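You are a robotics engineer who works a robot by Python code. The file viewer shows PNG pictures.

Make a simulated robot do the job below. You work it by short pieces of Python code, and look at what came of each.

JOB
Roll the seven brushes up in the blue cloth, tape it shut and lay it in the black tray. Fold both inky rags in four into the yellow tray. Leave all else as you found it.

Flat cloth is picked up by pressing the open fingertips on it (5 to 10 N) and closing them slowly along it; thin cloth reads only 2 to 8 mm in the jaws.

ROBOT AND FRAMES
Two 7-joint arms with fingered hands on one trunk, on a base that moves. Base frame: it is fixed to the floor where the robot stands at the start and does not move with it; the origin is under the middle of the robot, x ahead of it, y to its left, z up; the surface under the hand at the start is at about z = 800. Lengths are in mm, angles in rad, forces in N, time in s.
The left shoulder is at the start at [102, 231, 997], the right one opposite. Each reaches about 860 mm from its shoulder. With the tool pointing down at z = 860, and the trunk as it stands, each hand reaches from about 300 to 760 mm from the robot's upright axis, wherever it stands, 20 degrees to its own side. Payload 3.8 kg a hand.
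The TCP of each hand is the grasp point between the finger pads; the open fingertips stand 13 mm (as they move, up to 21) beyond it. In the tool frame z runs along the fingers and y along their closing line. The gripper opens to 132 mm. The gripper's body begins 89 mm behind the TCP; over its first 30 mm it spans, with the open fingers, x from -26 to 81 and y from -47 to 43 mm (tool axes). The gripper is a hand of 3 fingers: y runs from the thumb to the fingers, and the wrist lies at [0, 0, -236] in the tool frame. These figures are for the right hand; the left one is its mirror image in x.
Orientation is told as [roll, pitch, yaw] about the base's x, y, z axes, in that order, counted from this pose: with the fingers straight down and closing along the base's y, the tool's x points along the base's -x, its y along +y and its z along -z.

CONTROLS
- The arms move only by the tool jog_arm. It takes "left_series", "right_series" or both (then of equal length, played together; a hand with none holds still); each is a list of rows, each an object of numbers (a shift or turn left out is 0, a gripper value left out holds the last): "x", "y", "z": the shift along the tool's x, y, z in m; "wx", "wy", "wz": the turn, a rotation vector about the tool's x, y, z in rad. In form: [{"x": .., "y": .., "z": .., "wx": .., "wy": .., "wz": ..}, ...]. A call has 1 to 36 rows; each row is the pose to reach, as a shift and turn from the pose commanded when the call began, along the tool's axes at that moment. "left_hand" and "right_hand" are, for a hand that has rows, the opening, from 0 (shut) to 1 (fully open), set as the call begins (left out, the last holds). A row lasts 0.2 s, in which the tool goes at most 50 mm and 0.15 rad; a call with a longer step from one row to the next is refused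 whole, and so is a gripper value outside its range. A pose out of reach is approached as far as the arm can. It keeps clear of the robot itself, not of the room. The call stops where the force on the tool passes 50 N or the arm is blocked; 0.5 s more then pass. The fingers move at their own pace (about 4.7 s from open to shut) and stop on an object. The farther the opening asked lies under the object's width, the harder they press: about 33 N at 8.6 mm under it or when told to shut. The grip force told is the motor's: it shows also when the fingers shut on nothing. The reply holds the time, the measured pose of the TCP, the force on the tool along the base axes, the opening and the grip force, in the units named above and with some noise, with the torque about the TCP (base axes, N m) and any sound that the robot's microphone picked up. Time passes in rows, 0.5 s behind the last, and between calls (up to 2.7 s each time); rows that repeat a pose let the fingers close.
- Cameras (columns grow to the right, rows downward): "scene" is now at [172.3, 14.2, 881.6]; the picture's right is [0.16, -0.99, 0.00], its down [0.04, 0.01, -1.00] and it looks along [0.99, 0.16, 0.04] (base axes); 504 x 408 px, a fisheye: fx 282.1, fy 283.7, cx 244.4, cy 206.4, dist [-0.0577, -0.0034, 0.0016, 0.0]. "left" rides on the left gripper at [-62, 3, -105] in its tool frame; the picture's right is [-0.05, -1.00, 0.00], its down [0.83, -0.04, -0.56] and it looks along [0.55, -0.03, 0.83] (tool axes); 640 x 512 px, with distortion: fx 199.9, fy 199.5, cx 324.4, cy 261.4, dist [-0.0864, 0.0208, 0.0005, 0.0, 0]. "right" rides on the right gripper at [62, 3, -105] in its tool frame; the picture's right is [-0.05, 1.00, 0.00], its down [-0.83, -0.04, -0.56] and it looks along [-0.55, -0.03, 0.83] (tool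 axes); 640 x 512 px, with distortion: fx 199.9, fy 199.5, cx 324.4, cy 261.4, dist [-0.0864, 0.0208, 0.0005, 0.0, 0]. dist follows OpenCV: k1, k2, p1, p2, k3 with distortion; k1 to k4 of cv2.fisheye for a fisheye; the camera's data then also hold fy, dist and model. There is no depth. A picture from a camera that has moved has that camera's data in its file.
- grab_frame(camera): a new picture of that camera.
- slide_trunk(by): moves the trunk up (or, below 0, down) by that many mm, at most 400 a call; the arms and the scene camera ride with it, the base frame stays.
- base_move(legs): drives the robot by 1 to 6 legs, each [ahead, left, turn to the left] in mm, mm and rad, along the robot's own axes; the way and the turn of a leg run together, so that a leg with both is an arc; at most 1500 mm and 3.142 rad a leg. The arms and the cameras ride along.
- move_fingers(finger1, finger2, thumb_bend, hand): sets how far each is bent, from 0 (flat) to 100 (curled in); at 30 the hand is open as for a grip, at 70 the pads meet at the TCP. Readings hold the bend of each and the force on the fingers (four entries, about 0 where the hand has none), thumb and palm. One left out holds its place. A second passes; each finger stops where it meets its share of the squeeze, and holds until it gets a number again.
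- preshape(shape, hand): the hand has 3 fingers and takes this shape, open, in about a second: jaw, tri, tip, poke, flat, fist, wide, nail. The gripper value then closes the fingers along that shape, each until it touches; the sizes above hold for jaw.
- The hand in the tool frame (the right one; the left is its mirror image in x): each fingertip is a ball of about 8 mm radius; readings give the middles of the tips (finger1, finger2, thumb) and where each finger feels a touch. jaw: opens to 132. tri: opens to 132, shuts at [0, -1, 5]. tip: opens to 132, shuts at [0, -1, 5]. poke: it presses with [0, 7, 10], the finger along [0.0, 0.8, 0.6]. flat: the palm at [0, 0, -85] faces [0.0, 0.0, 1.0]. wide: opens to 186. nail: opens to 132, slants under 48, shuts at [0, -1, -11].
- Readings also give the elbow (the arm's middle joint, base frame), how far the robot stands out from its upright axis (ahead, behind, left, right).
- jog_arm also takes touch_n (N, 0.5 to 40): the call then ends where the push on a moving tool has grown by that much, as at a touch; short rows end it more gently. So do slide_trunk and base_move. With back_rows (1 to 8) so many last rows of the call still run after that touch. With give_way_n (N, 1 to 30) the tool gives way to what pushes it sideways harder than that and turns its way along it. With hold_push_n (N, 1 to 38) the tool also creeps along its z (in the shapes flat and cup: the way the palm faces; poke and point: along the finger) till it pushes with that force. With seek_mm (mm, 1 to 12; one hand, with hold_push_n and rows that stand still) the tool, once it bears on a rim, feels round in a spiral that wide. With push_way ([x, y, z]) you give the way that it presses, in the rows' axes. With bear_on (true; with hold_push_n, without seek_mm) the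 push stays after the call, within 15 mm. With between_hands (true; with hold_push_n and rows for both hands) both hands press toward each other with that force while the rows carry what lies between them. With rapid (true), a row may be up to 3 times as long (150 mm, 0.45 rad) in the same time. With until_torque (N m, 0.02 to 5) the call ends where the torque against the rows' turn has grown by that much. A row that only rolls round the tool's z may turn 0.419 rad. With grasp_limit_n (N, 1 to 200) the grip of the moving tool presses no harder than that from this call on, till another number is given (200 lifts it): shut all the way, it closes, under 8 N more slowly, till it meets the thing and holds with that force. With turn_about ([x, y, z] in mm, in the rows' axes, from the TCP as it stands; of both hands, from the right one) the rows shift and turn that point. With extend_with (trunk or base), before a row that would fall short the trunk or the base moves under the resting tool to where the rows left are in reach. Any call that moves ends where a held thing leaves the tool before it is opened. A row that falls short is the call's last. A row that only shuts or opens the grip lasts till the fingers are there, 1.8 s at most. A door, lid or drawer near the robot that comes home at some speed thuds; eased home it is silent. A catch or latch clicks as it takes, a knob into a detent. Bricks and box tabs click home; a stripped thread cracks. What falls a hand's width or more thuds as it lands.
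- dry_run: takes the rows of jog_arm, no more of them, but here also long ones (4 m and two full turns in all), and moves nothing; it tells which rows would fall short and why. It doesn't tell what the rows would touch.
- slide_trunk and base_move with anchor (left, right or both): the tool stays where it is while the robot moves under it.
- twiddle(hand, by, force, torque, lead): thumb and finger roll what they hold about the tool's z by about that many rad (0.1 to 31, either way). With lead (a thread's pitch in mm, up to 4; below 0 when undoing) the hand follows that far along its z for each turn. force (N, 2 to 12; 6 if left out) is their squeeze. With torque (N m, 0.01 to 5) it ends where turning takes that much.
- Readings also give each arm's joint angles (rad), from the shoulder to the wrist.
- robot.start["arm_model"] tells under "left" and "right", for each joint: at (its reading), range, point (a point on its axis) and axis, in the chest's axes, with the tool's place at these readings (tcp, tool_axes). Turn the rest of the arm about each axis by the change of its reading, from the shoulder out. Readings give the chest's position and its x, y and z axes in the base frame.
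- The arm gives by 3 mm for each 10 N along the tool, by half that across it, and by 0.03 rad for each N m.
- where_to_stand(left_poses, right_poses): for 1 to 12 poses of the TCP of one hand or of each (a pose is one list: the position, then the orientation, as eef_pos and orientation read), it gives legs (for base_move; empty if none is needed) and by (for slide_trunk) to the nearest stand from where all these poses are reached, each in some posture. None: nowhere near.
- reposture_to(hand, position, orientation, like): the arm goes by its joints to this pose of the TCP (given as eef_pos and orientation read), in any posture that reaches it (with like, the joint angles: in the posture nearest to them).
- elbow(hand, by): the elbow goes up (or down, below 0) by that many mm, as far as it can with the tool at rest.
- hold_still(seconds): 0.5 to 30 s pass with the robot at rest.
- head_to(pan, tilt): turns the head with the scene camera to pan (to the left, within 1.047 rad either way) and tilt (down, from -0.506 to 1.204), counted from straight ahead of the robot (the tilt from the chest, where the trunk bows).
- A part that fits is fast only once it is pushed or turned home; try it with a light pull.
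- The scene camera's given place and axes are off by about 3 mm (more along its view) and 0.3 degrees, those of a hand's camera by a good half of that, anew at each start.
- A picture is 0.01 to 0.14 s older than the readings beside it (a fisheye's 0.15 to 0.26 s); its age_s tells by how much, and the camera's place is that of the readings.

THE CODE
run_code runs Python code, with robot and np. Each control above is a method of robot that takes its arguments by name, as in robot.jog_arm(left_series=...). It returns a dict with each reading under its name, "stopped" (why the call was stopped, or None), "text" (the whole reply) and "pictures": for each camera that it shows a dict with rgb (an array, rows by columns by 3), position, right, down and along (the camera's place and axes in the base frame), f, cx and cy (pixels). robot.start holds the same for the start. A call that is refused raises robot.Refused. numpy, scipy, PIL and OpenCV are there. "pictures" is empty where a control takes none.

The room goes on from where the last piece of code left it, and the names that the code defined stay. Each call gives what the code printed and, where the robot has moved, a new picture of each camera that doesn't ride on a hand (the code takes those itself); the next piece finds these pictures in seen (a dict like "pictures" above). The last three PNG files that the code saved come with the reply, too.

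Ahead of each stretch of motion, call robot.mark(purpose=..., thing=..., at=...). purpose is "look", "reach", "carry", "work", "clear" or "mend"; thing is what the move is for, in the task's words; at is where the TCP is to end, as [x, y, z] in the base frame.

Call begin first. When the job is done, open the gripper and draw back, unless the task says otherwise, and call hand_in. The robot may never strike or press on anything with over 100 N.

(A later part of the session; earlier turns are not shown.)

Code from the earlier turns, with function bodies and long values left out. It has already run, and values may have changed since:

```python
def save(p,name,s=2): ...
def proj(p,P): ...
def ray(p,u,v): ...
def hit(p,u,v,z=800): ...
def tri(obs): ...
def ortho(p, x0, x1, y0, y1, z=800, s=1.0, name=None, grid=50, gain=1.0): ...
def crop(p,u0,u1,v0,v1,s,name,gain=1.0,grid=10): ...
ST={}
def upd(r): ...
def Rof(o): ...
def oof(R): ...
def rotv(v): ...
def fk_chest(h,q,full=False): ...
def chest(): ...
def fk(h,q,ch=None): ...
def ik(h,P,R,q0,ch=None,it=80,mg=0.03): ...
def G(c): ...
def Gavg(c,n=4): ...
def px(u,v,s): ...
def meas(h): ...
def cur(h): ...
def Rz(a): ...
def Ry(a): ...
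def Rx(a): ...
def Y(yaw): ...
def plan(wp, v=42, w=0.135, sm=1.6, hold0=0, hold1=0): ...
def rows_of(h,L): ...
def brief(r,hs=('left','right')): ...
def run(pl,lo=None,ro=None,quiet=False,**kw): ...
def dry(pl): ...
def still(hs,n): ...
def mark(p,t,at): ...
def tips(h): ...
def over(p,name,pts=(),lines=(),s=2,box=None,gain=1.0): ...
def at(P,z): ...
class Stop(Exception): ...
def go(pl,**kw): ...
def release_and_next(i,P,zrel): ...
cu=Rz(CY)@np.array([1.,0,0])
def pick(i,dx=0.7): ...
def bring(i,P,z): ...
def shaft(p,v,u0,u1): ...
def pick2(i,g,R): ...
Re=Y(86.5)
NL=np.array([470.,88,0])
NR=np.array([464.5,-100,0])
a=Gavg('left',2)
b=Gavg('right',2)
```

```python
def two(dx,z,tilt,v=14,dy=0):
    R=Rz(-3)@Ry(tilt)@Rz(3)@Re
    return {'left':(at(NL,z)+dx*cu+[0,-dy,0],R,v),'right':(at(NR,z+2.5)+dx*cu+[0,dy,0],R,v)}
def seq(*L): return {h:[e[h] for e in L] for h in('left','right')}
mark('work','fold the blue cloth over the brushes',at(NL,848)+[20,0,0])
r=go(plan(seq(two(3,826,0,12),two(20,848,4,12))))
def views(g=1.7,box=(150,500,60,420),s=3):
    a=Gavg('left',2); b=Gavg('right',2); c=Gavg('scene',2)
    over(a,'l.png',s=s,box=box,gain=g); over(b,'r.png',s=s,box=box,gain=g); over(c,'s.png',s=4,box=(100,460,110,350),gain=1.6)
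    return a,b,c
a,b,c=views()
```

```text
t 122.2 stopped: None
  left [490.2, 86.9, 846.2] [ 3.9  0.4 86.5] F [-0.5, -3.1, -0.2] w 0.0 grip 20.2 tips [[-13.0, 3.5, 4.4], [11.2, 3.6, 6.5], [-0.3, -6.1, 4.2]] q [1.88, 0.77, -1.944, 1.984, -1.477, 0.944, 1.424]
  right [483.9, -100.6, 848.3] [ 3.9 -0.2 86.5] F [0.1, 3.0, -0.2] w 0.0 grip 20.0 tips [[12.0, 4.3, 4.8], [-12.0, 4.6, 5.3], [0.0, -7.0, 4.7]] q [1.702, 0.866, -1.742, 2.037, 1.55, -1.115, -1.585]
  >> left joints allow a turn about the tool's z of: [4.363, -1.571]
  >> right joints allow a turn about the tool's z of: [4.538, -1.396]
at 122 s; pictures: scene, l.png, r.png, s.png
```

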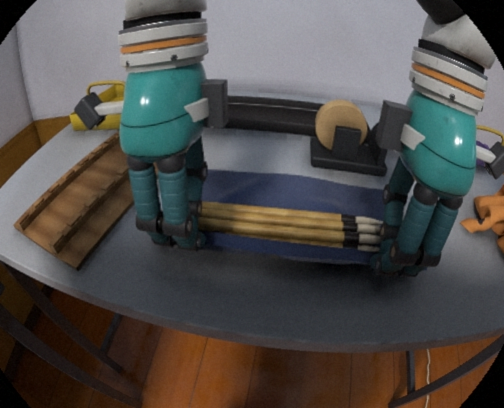

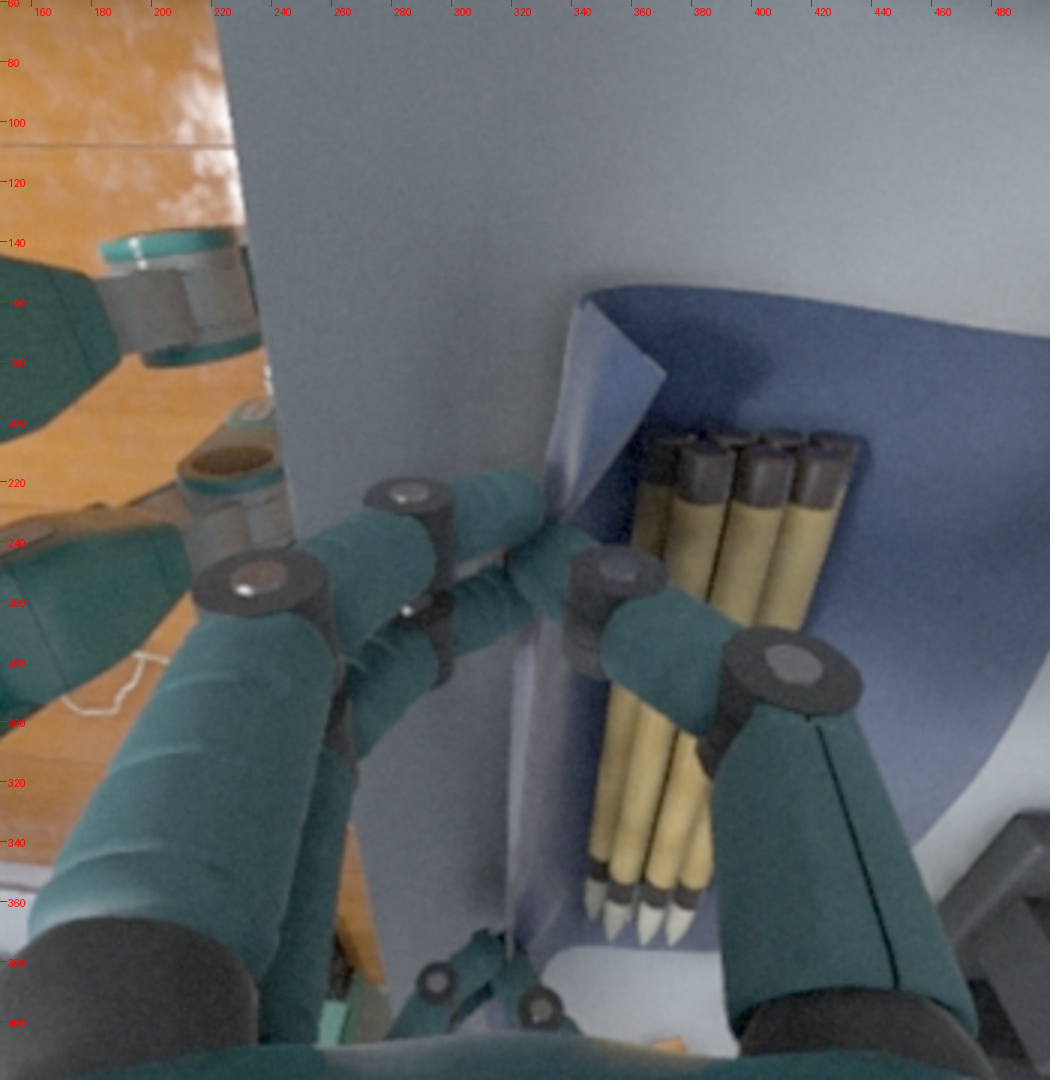

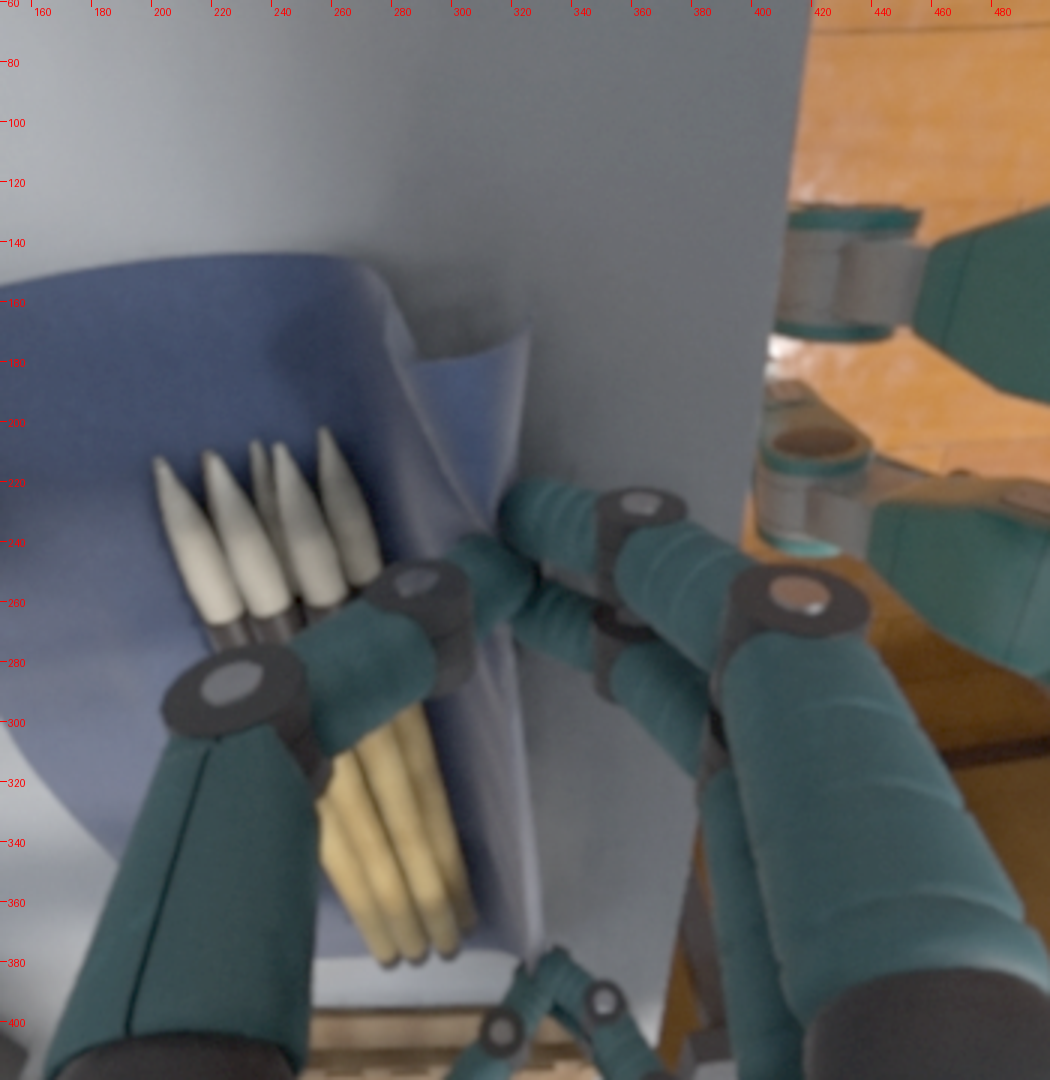

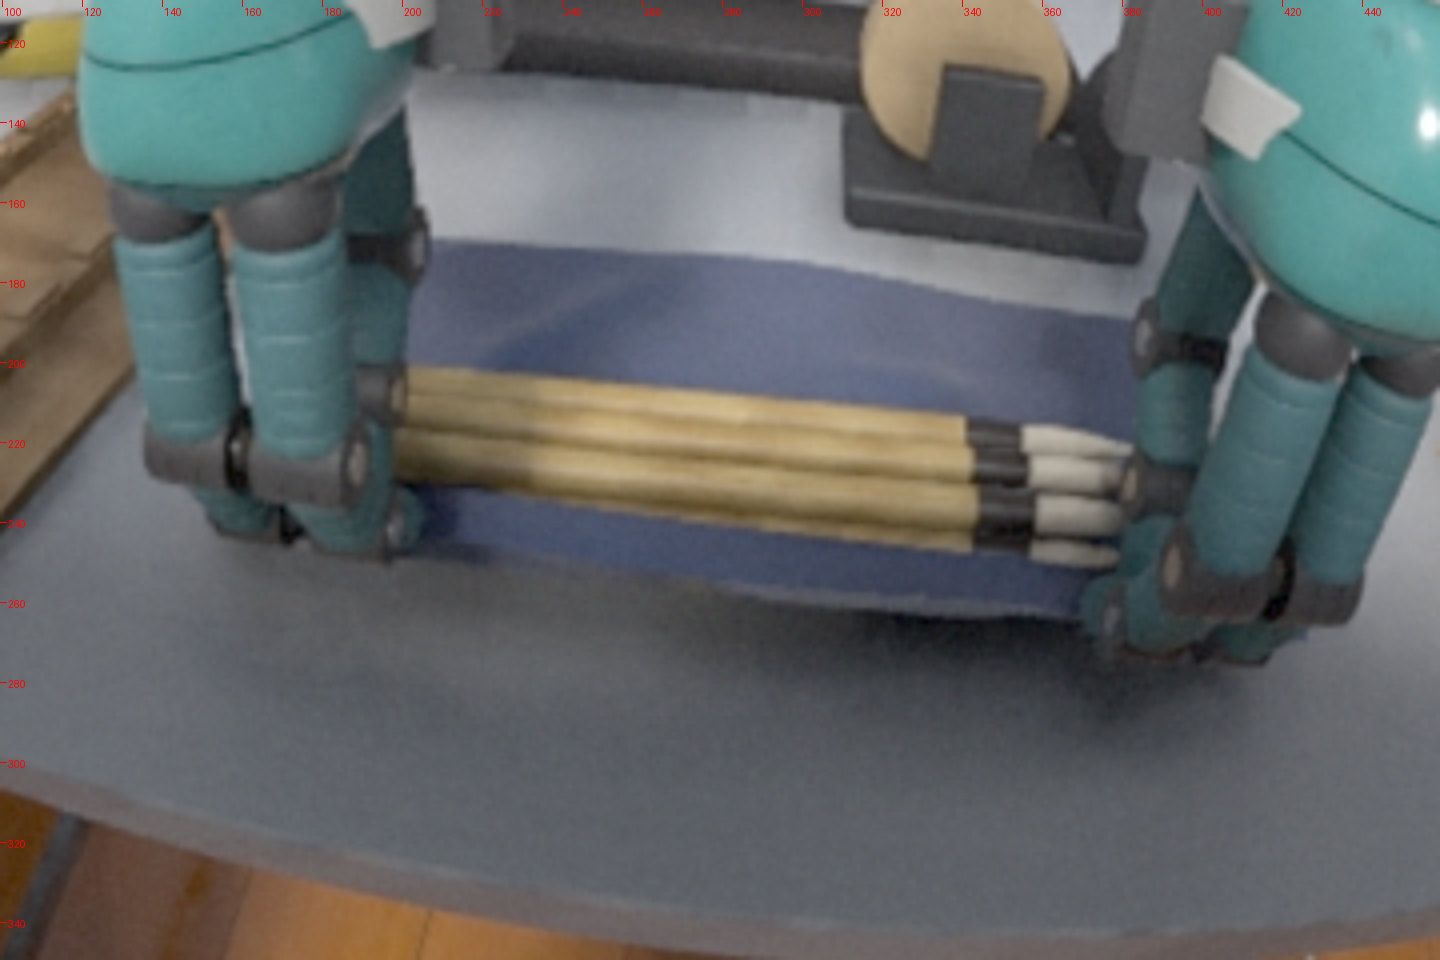

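```python
ortho(a,460,680,-20,170,807,5,'o1.png',grid=10,gain=1.6);
ortho(b,460,680,-190,0,810,5,'o2.png',grid=10,gain=1.6);
```

```text
at 122 s; pictures: o1.png, o2.png
```

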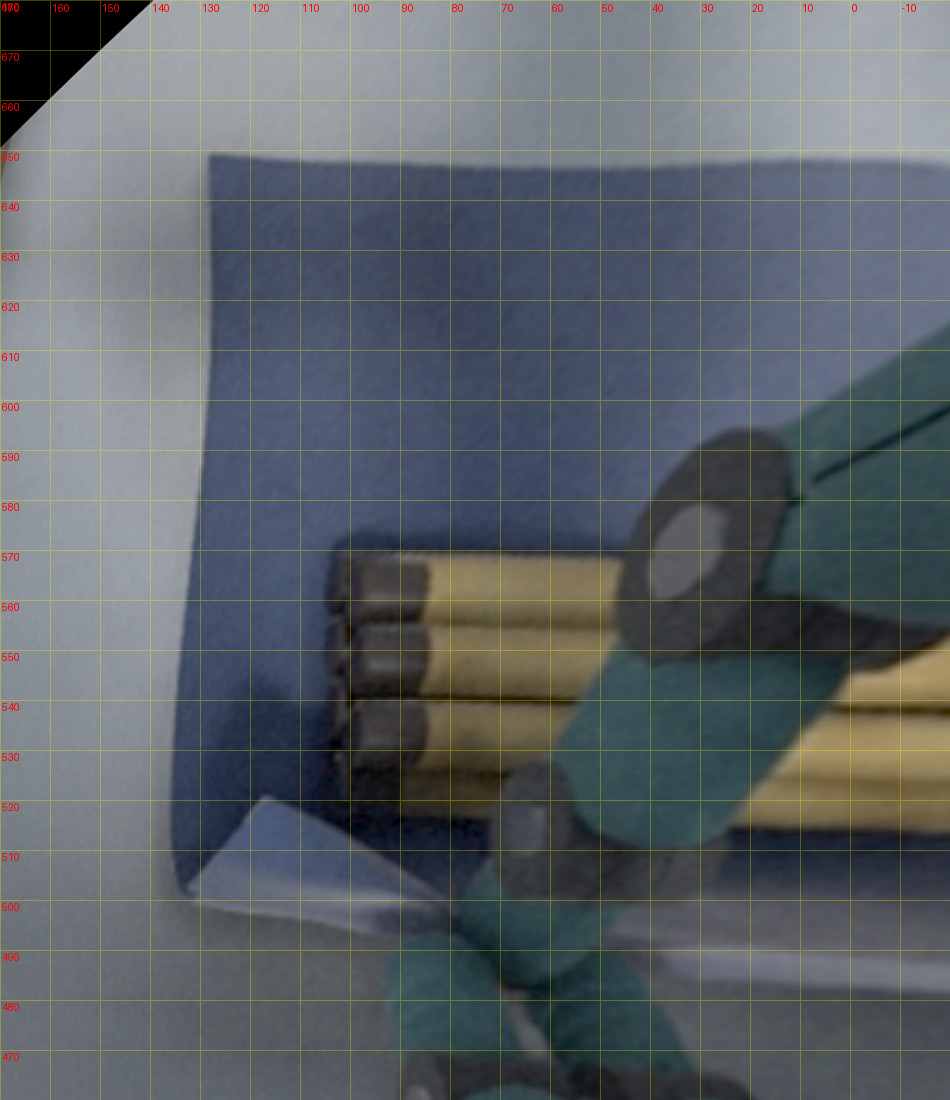

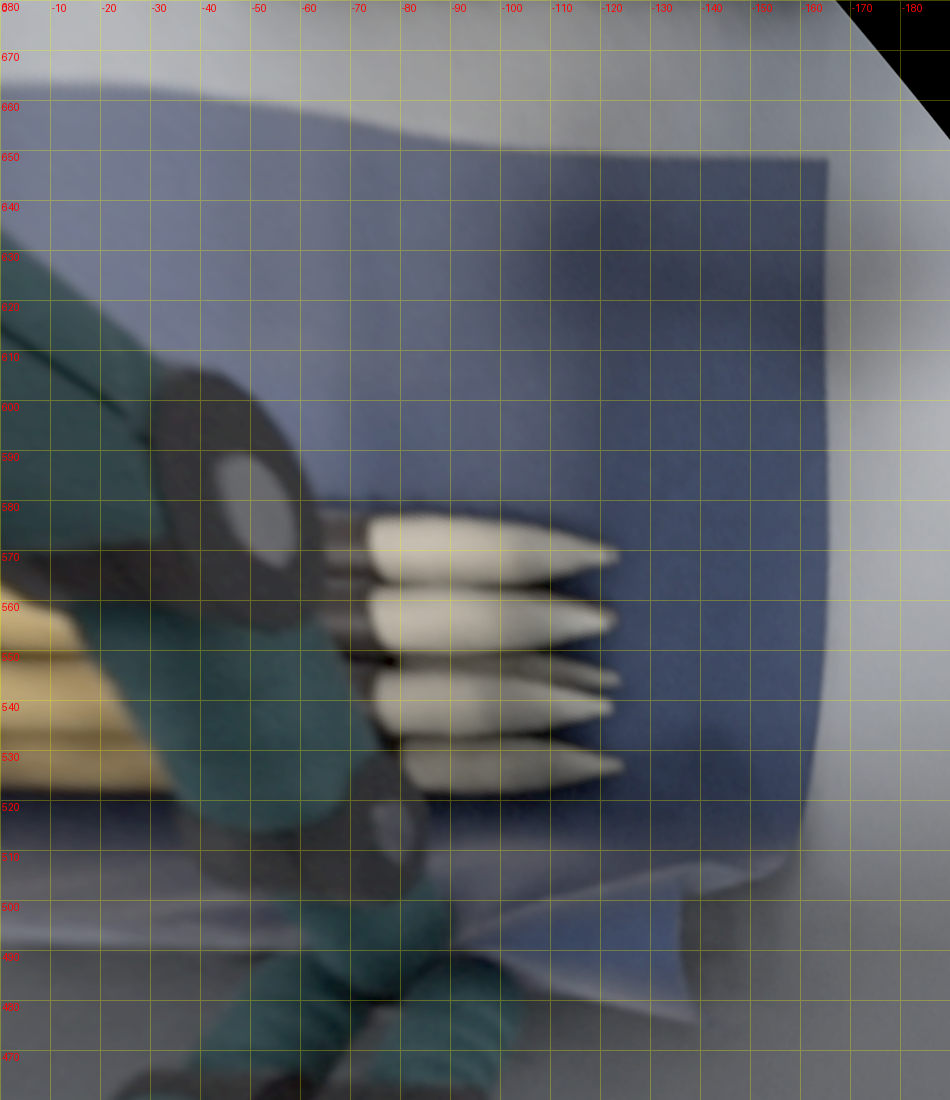

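```python
def Rt(tilt,yaw=-2): return Rz(yaw)@Ry(tilt)@Y(90)
def Q2(xl,xr,z,tilt,v=14,yl=86,yr=-99,ext=13,dzr=2.5):
    R=Rt(tilt,-2.5)
    return {'left':(np.array([xl,yl,z])-ext*R[:,2],R,v),'right':(np.array([xr,yr,z+dzr])-ext*R[:,2],R,v)}
mark('work','fold the blue cloth over the brushes',[556,86,843])
pl=plan(seq(Q2(508,505,847,12),Q2(530,532,847,22),Q2(551,557,832,32,10)))
r=go(pl)
a,b,c=views()
```

```text
t 124.5 stopped: None
  left [557.7, 85.0, 841.6] [32.4  0.1 87.6] F [-0.3, -3.2, -0.1] w 0.0 grip 19.7 tips [[-13.0, 3.5, 4.4], [11.2, 3.6, 6.5], [-0.3, -6.1, 4.2]] q [1.669, 0.503, -1.792, 1.077, -0.916, 1.517, 0.705]
  right [563.3, -99.2, 844.0] [32.2 -0.1 87.3] F [-0.4, 3.0, 0.3] w 0.0 grip 20.0 tips [[12.0, 4.3, 4.8], [-12.0, 4.6, 5.3], [0.6, -6.8, 2.8]] q [1.58, 0.571, -1.627, 1.098, 2.107, -1.571, -2.344]
  >> left joints allow a turn about the tool's z of: [3.84, -2.618]
  >> right joints allow a turn about the tool's z of: [5.585, -0.698]
at 124 s; pictures: scene, l.png, r.png, s.png
```

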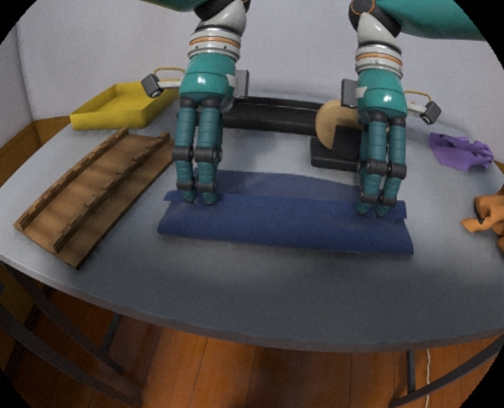

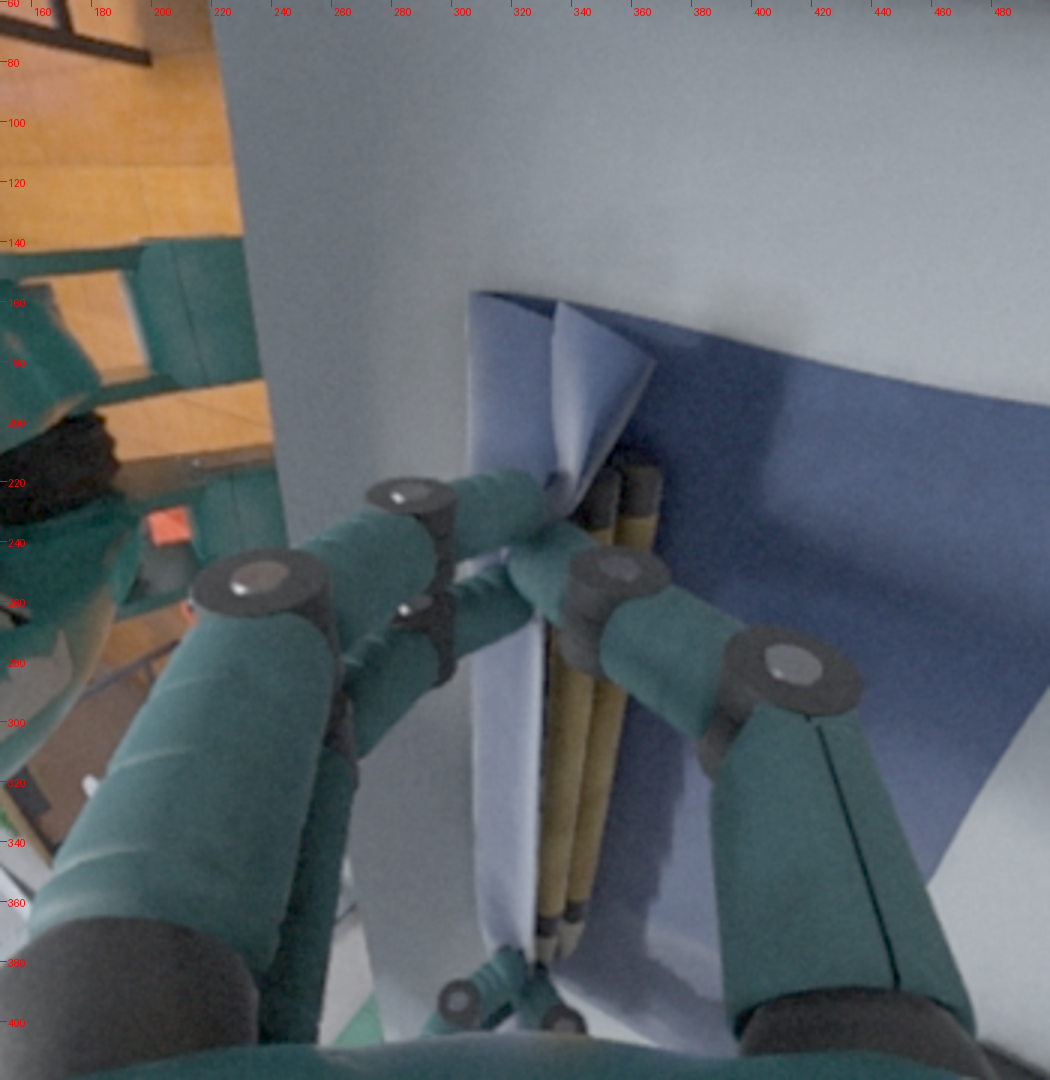

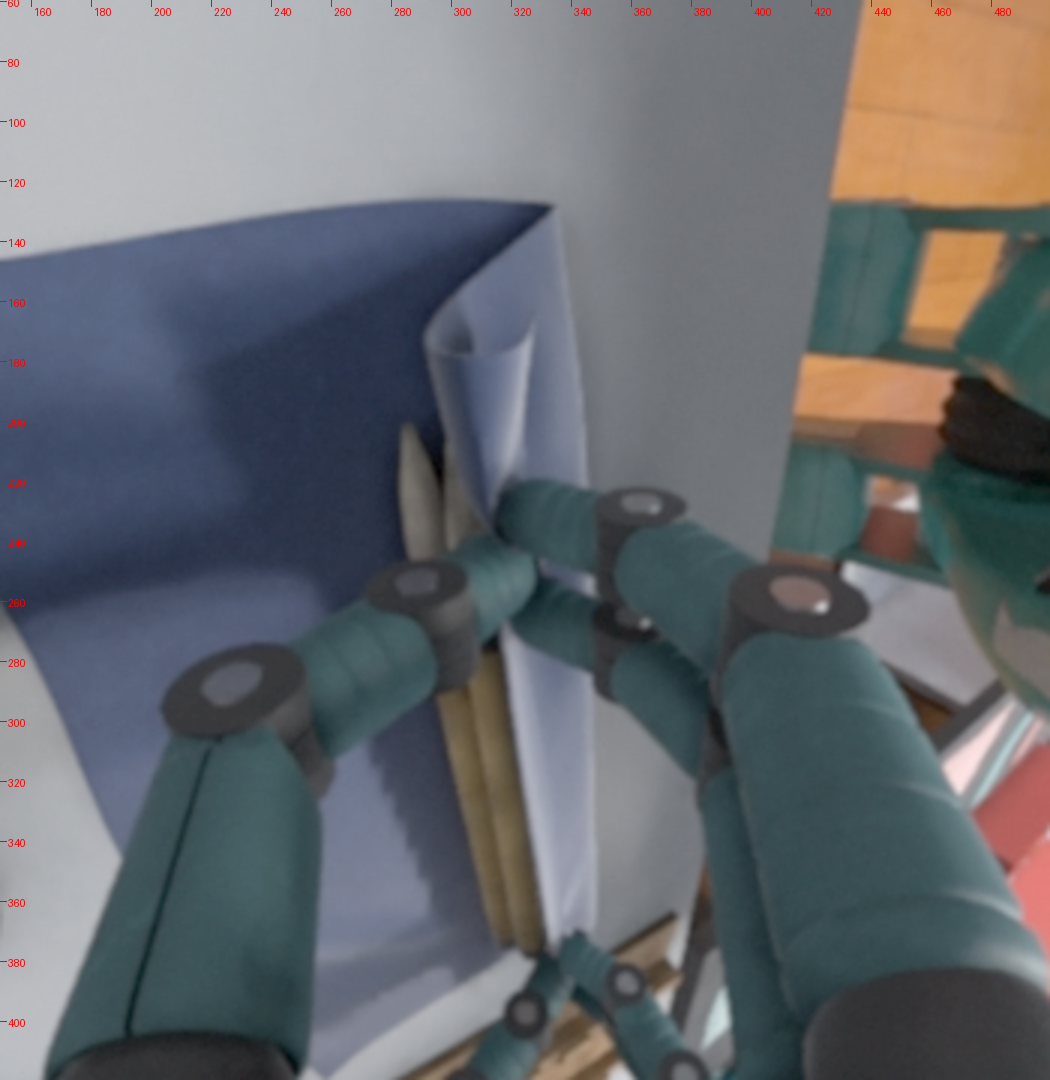

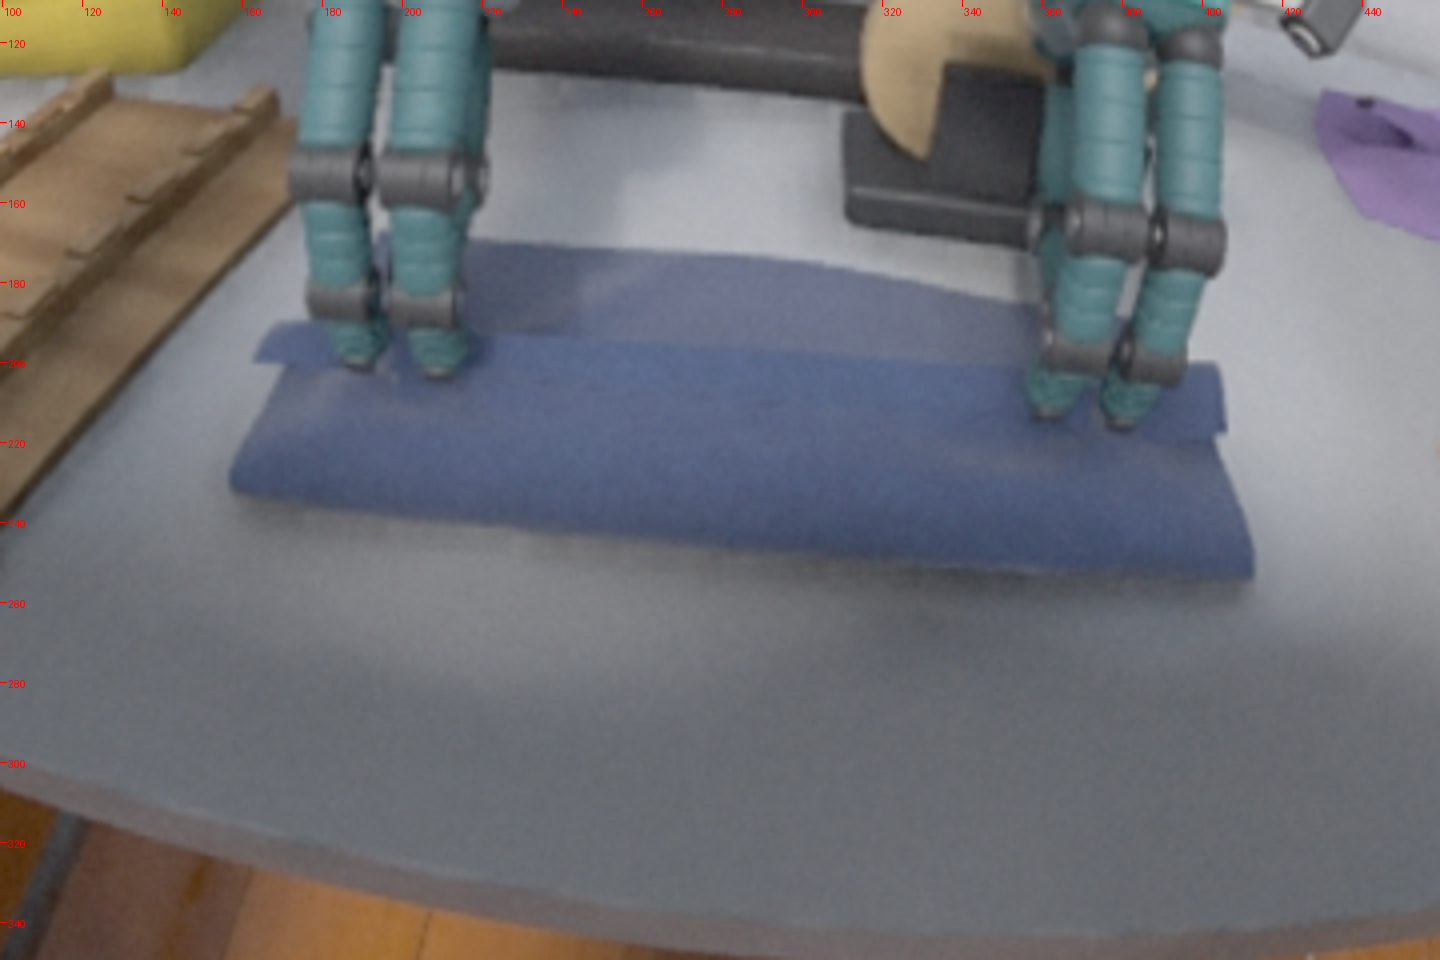

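```python
mark('work','roll the brushes up in the blue cloth',[579,85,831])
pl=plan(seq(Q2(564,570,829,34,7,yl=85,yr=-98.5),Q2(572,578,820,35,6,yl=85,yr=-98.5)),sm=1.2)
r=go(pl)
a,b,c=views()
```

```text
t 126.0 stopped: None
  left [579.4, 84.2, 829.4] [35.4  0.4 87.2] F [0.3, -3.6, 0.8] w 0.0 grip 20.1 tips [[-13.0, 3.5, 4.4], [11.2, 3.6, 6.5], [-0.3, -5.8, 2.8]] q [1.616, 0.367, -1.789, 0.763, -0.902, 1.651, 0.555]
  right [585.0, -99.0, 830.9] [35.  -0.2 87.4] F [-0.5, 3.4, 0.1] w 0.0 grip 20.1 tips [[12.0, 4.3, 4.8], [-12.0, 4.6, 5.3], [0.6, -6.8, 2.8]] q [1.548, 0.436, -1.618, 0.798, 2.11, -1.681, -2.491]
  >> left joints allow a turn about the tool's z of: [3.665, -2.618]
  >> right joints allow a turn about the tool's z of: [5.76, -0.524]
at 127 s; pictures: scene, l.png, r.png, s.png
```

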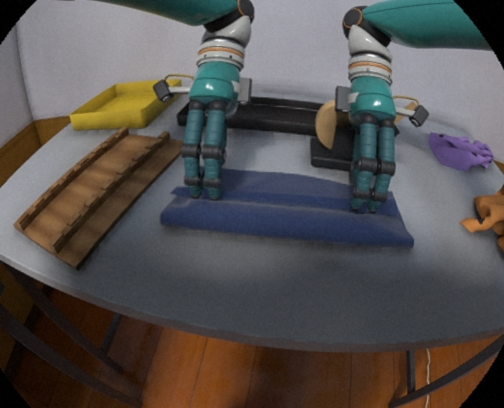

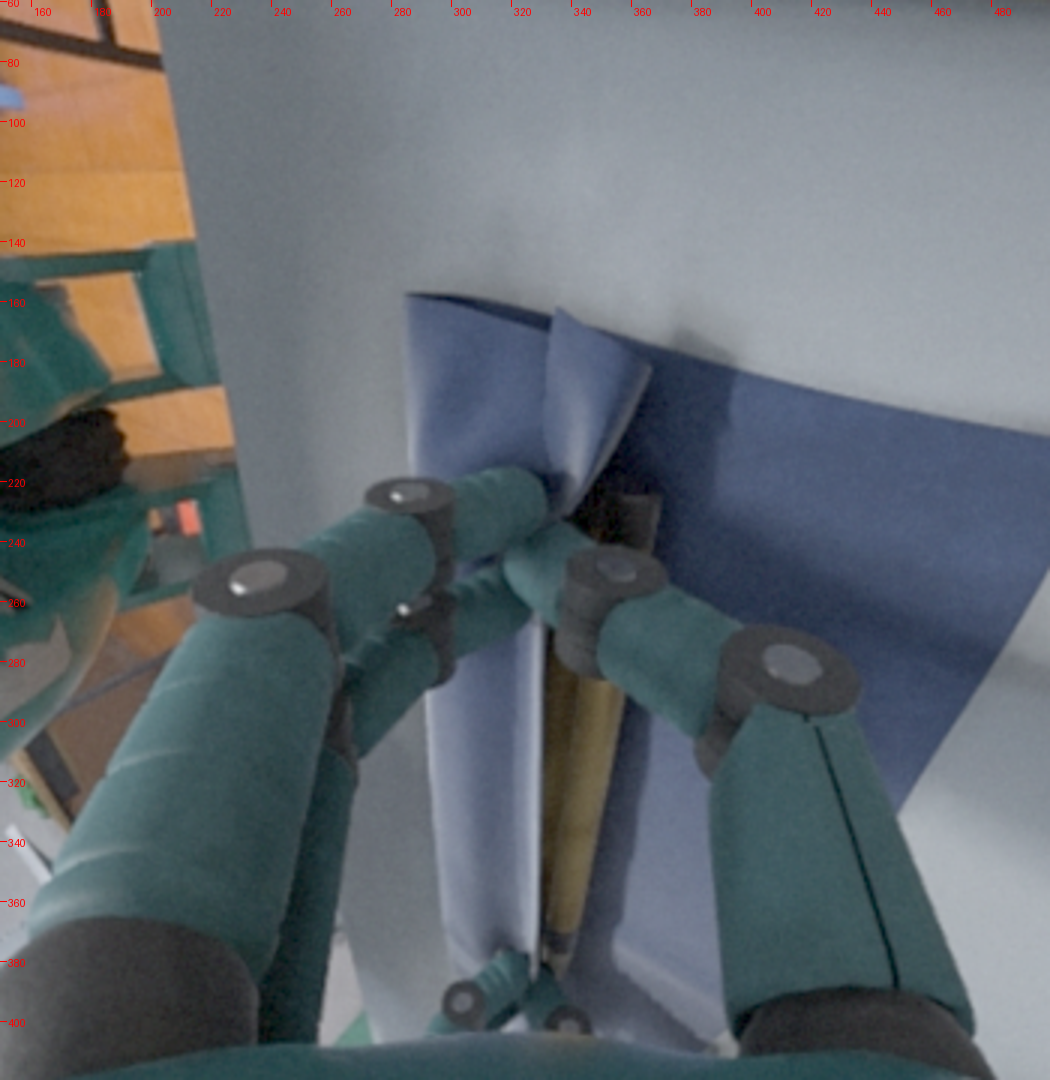

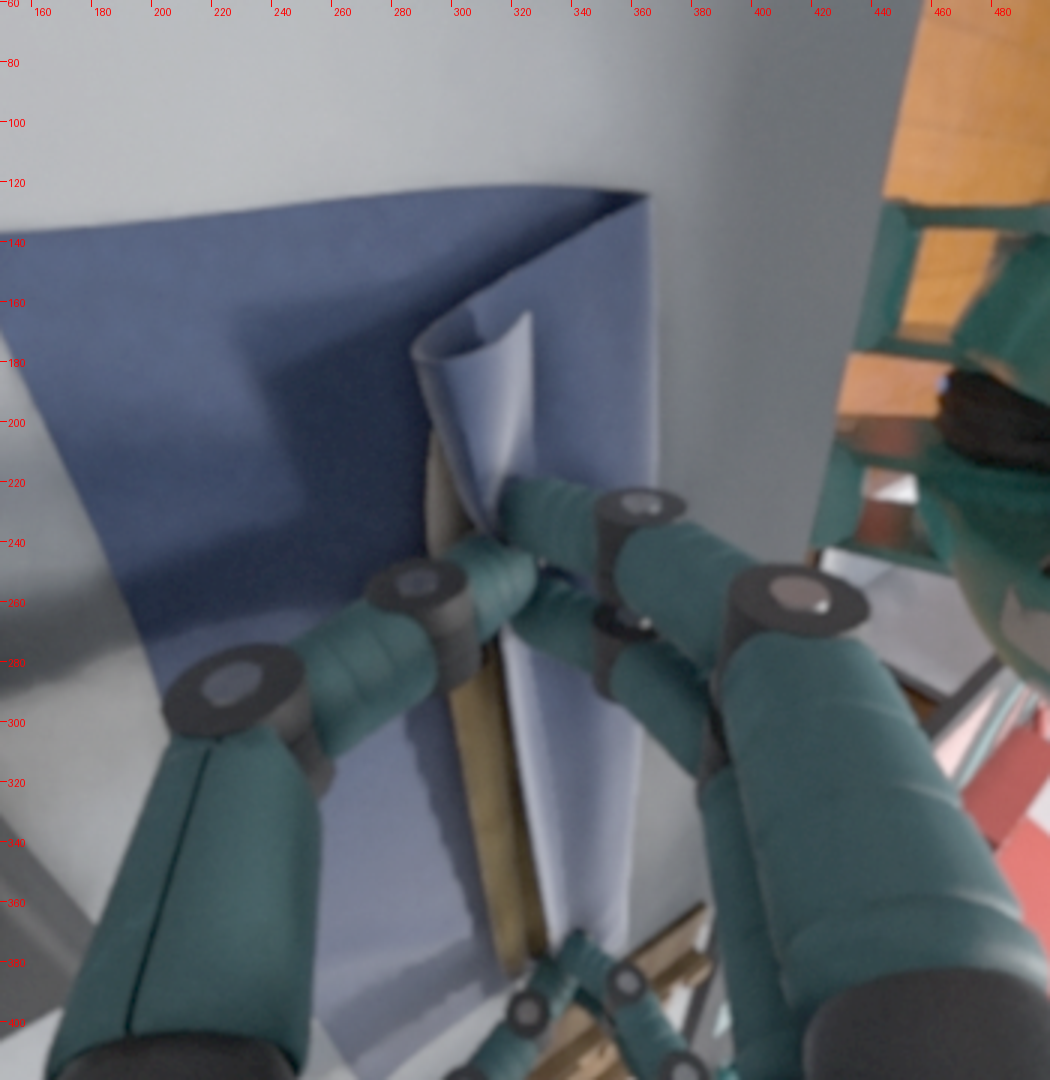

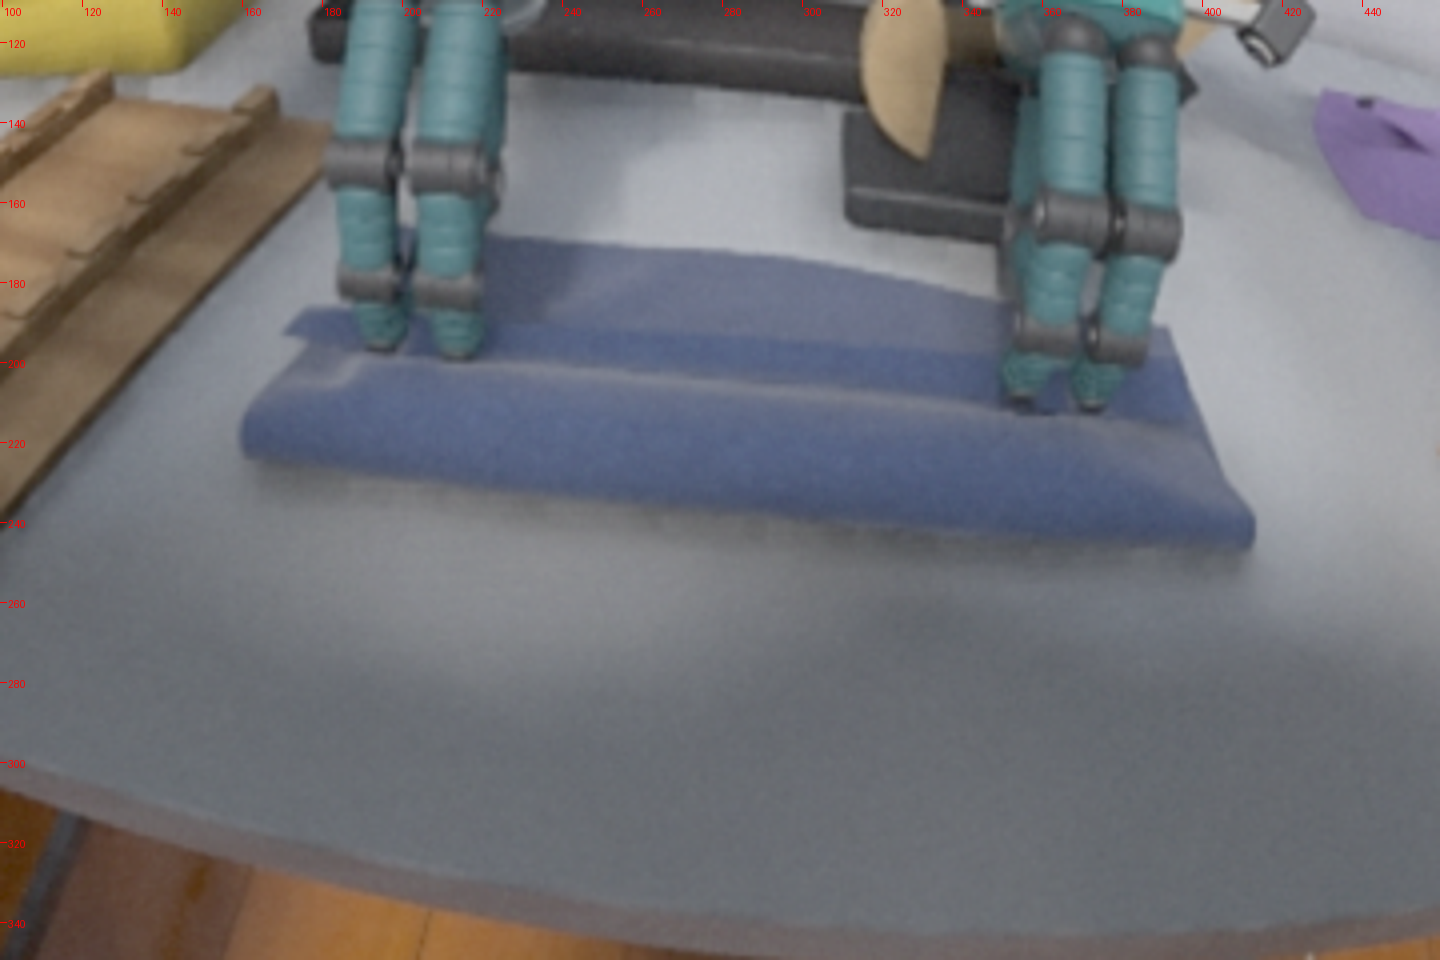

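```python
ortho(a,490,680,-20,170,807,5,'o1.png',grid=10,gain=2);
ortho(b,490,680,-190,0,810,5,'o2.png',grid=10,gain=2);
ortho(c,480,700,-200,160,807,4,'o3.png',grid=10,gain=1.6);
```

```text
at 127 s; pictures: o1.png, o2.png, o3.png
```

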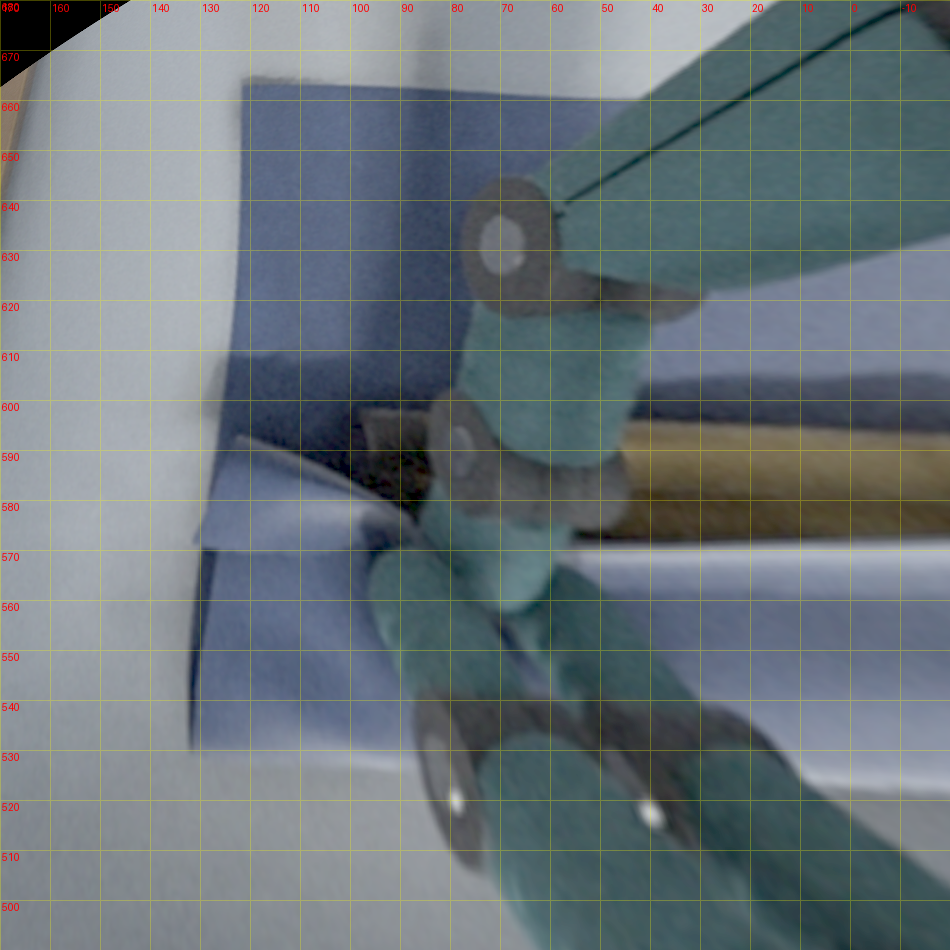

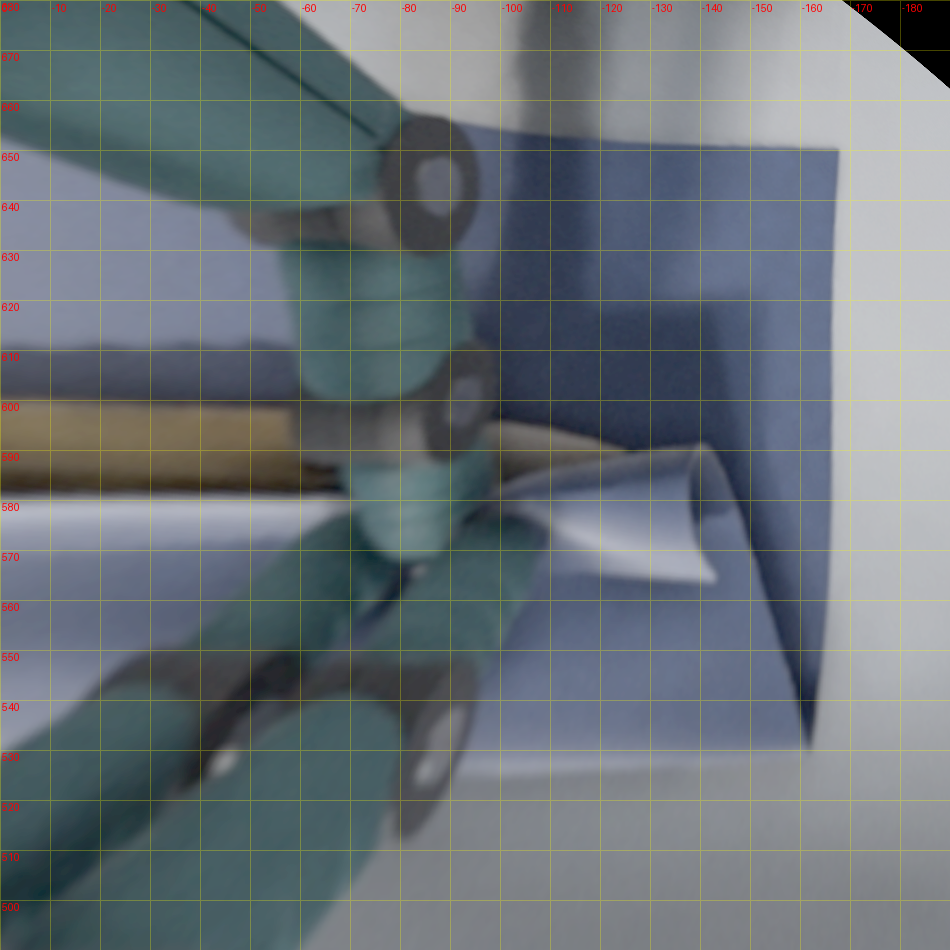

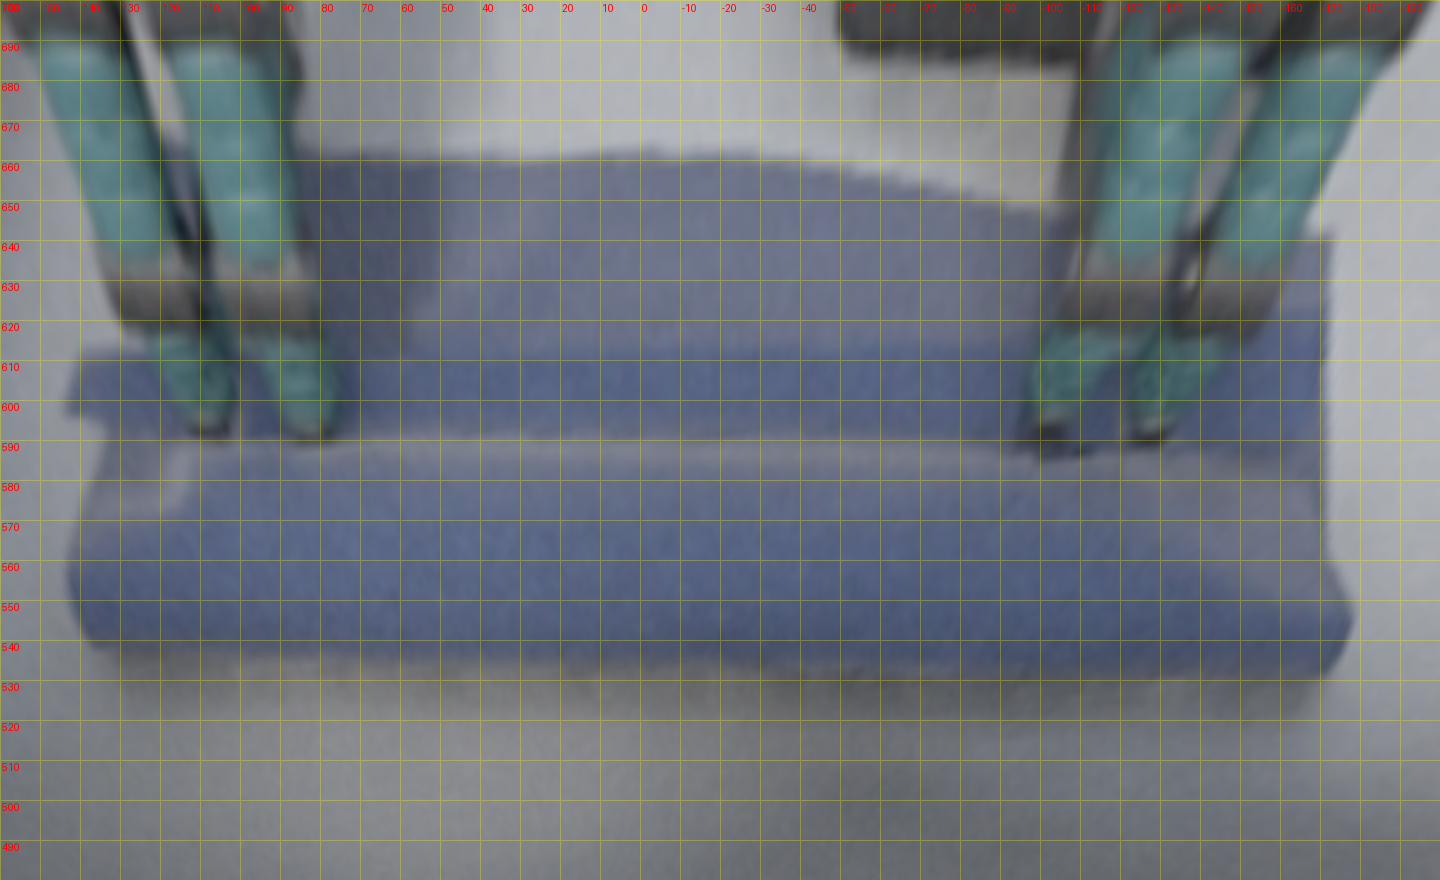

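```python
mark('work','roll the brushes up in the blue cloth',[582,84,834])
pl=plan(seq(Q2(575,581,825,33,5,yl=83.5,yr=-97)),sm=0.8,hold1=1)
r=go(pl,lo=13,ro=13)
a,b,c=views()
```

```text
t 128.2 stopped: None
  left [582.6, 84.4, 833.5] [33.1  0.1 87.2] F [-0.2, 0.2, 0.6] w 13.2 grip 0.0 tips [[-12.3, 15.0, 6.0], [11.7, 15.2, 4.4], [-0.2, -15.7, 4.1]] q [1.637, 0.401, -1.789, 0.838, -0.916, 1.606, 0.592]
  right [587.6, -98.4, 835.9] [33.2  0.  87.4] F [-0.2, -0.1, 0.0] w 13.9 grip 0.1 tips [[11.9, 15.1, 5.0], [-12.0, 14.8, 5.4], [-0.6, -15.5, 4.1]] q [1.562, 0.463, -1.614, 0.855, 2.096, -1.653, -2.459]
  >> left_touch: [-, -, [-5.3, -18.0, 13.9]]
  >> left joints allow a turn about the tool's z of: [3.665, -2.618]
  >> right joints allow a turn about the tool's z of: [5.585, -0.524]
at 128 s; pictures: scene, l.png, r.png, s.png
```

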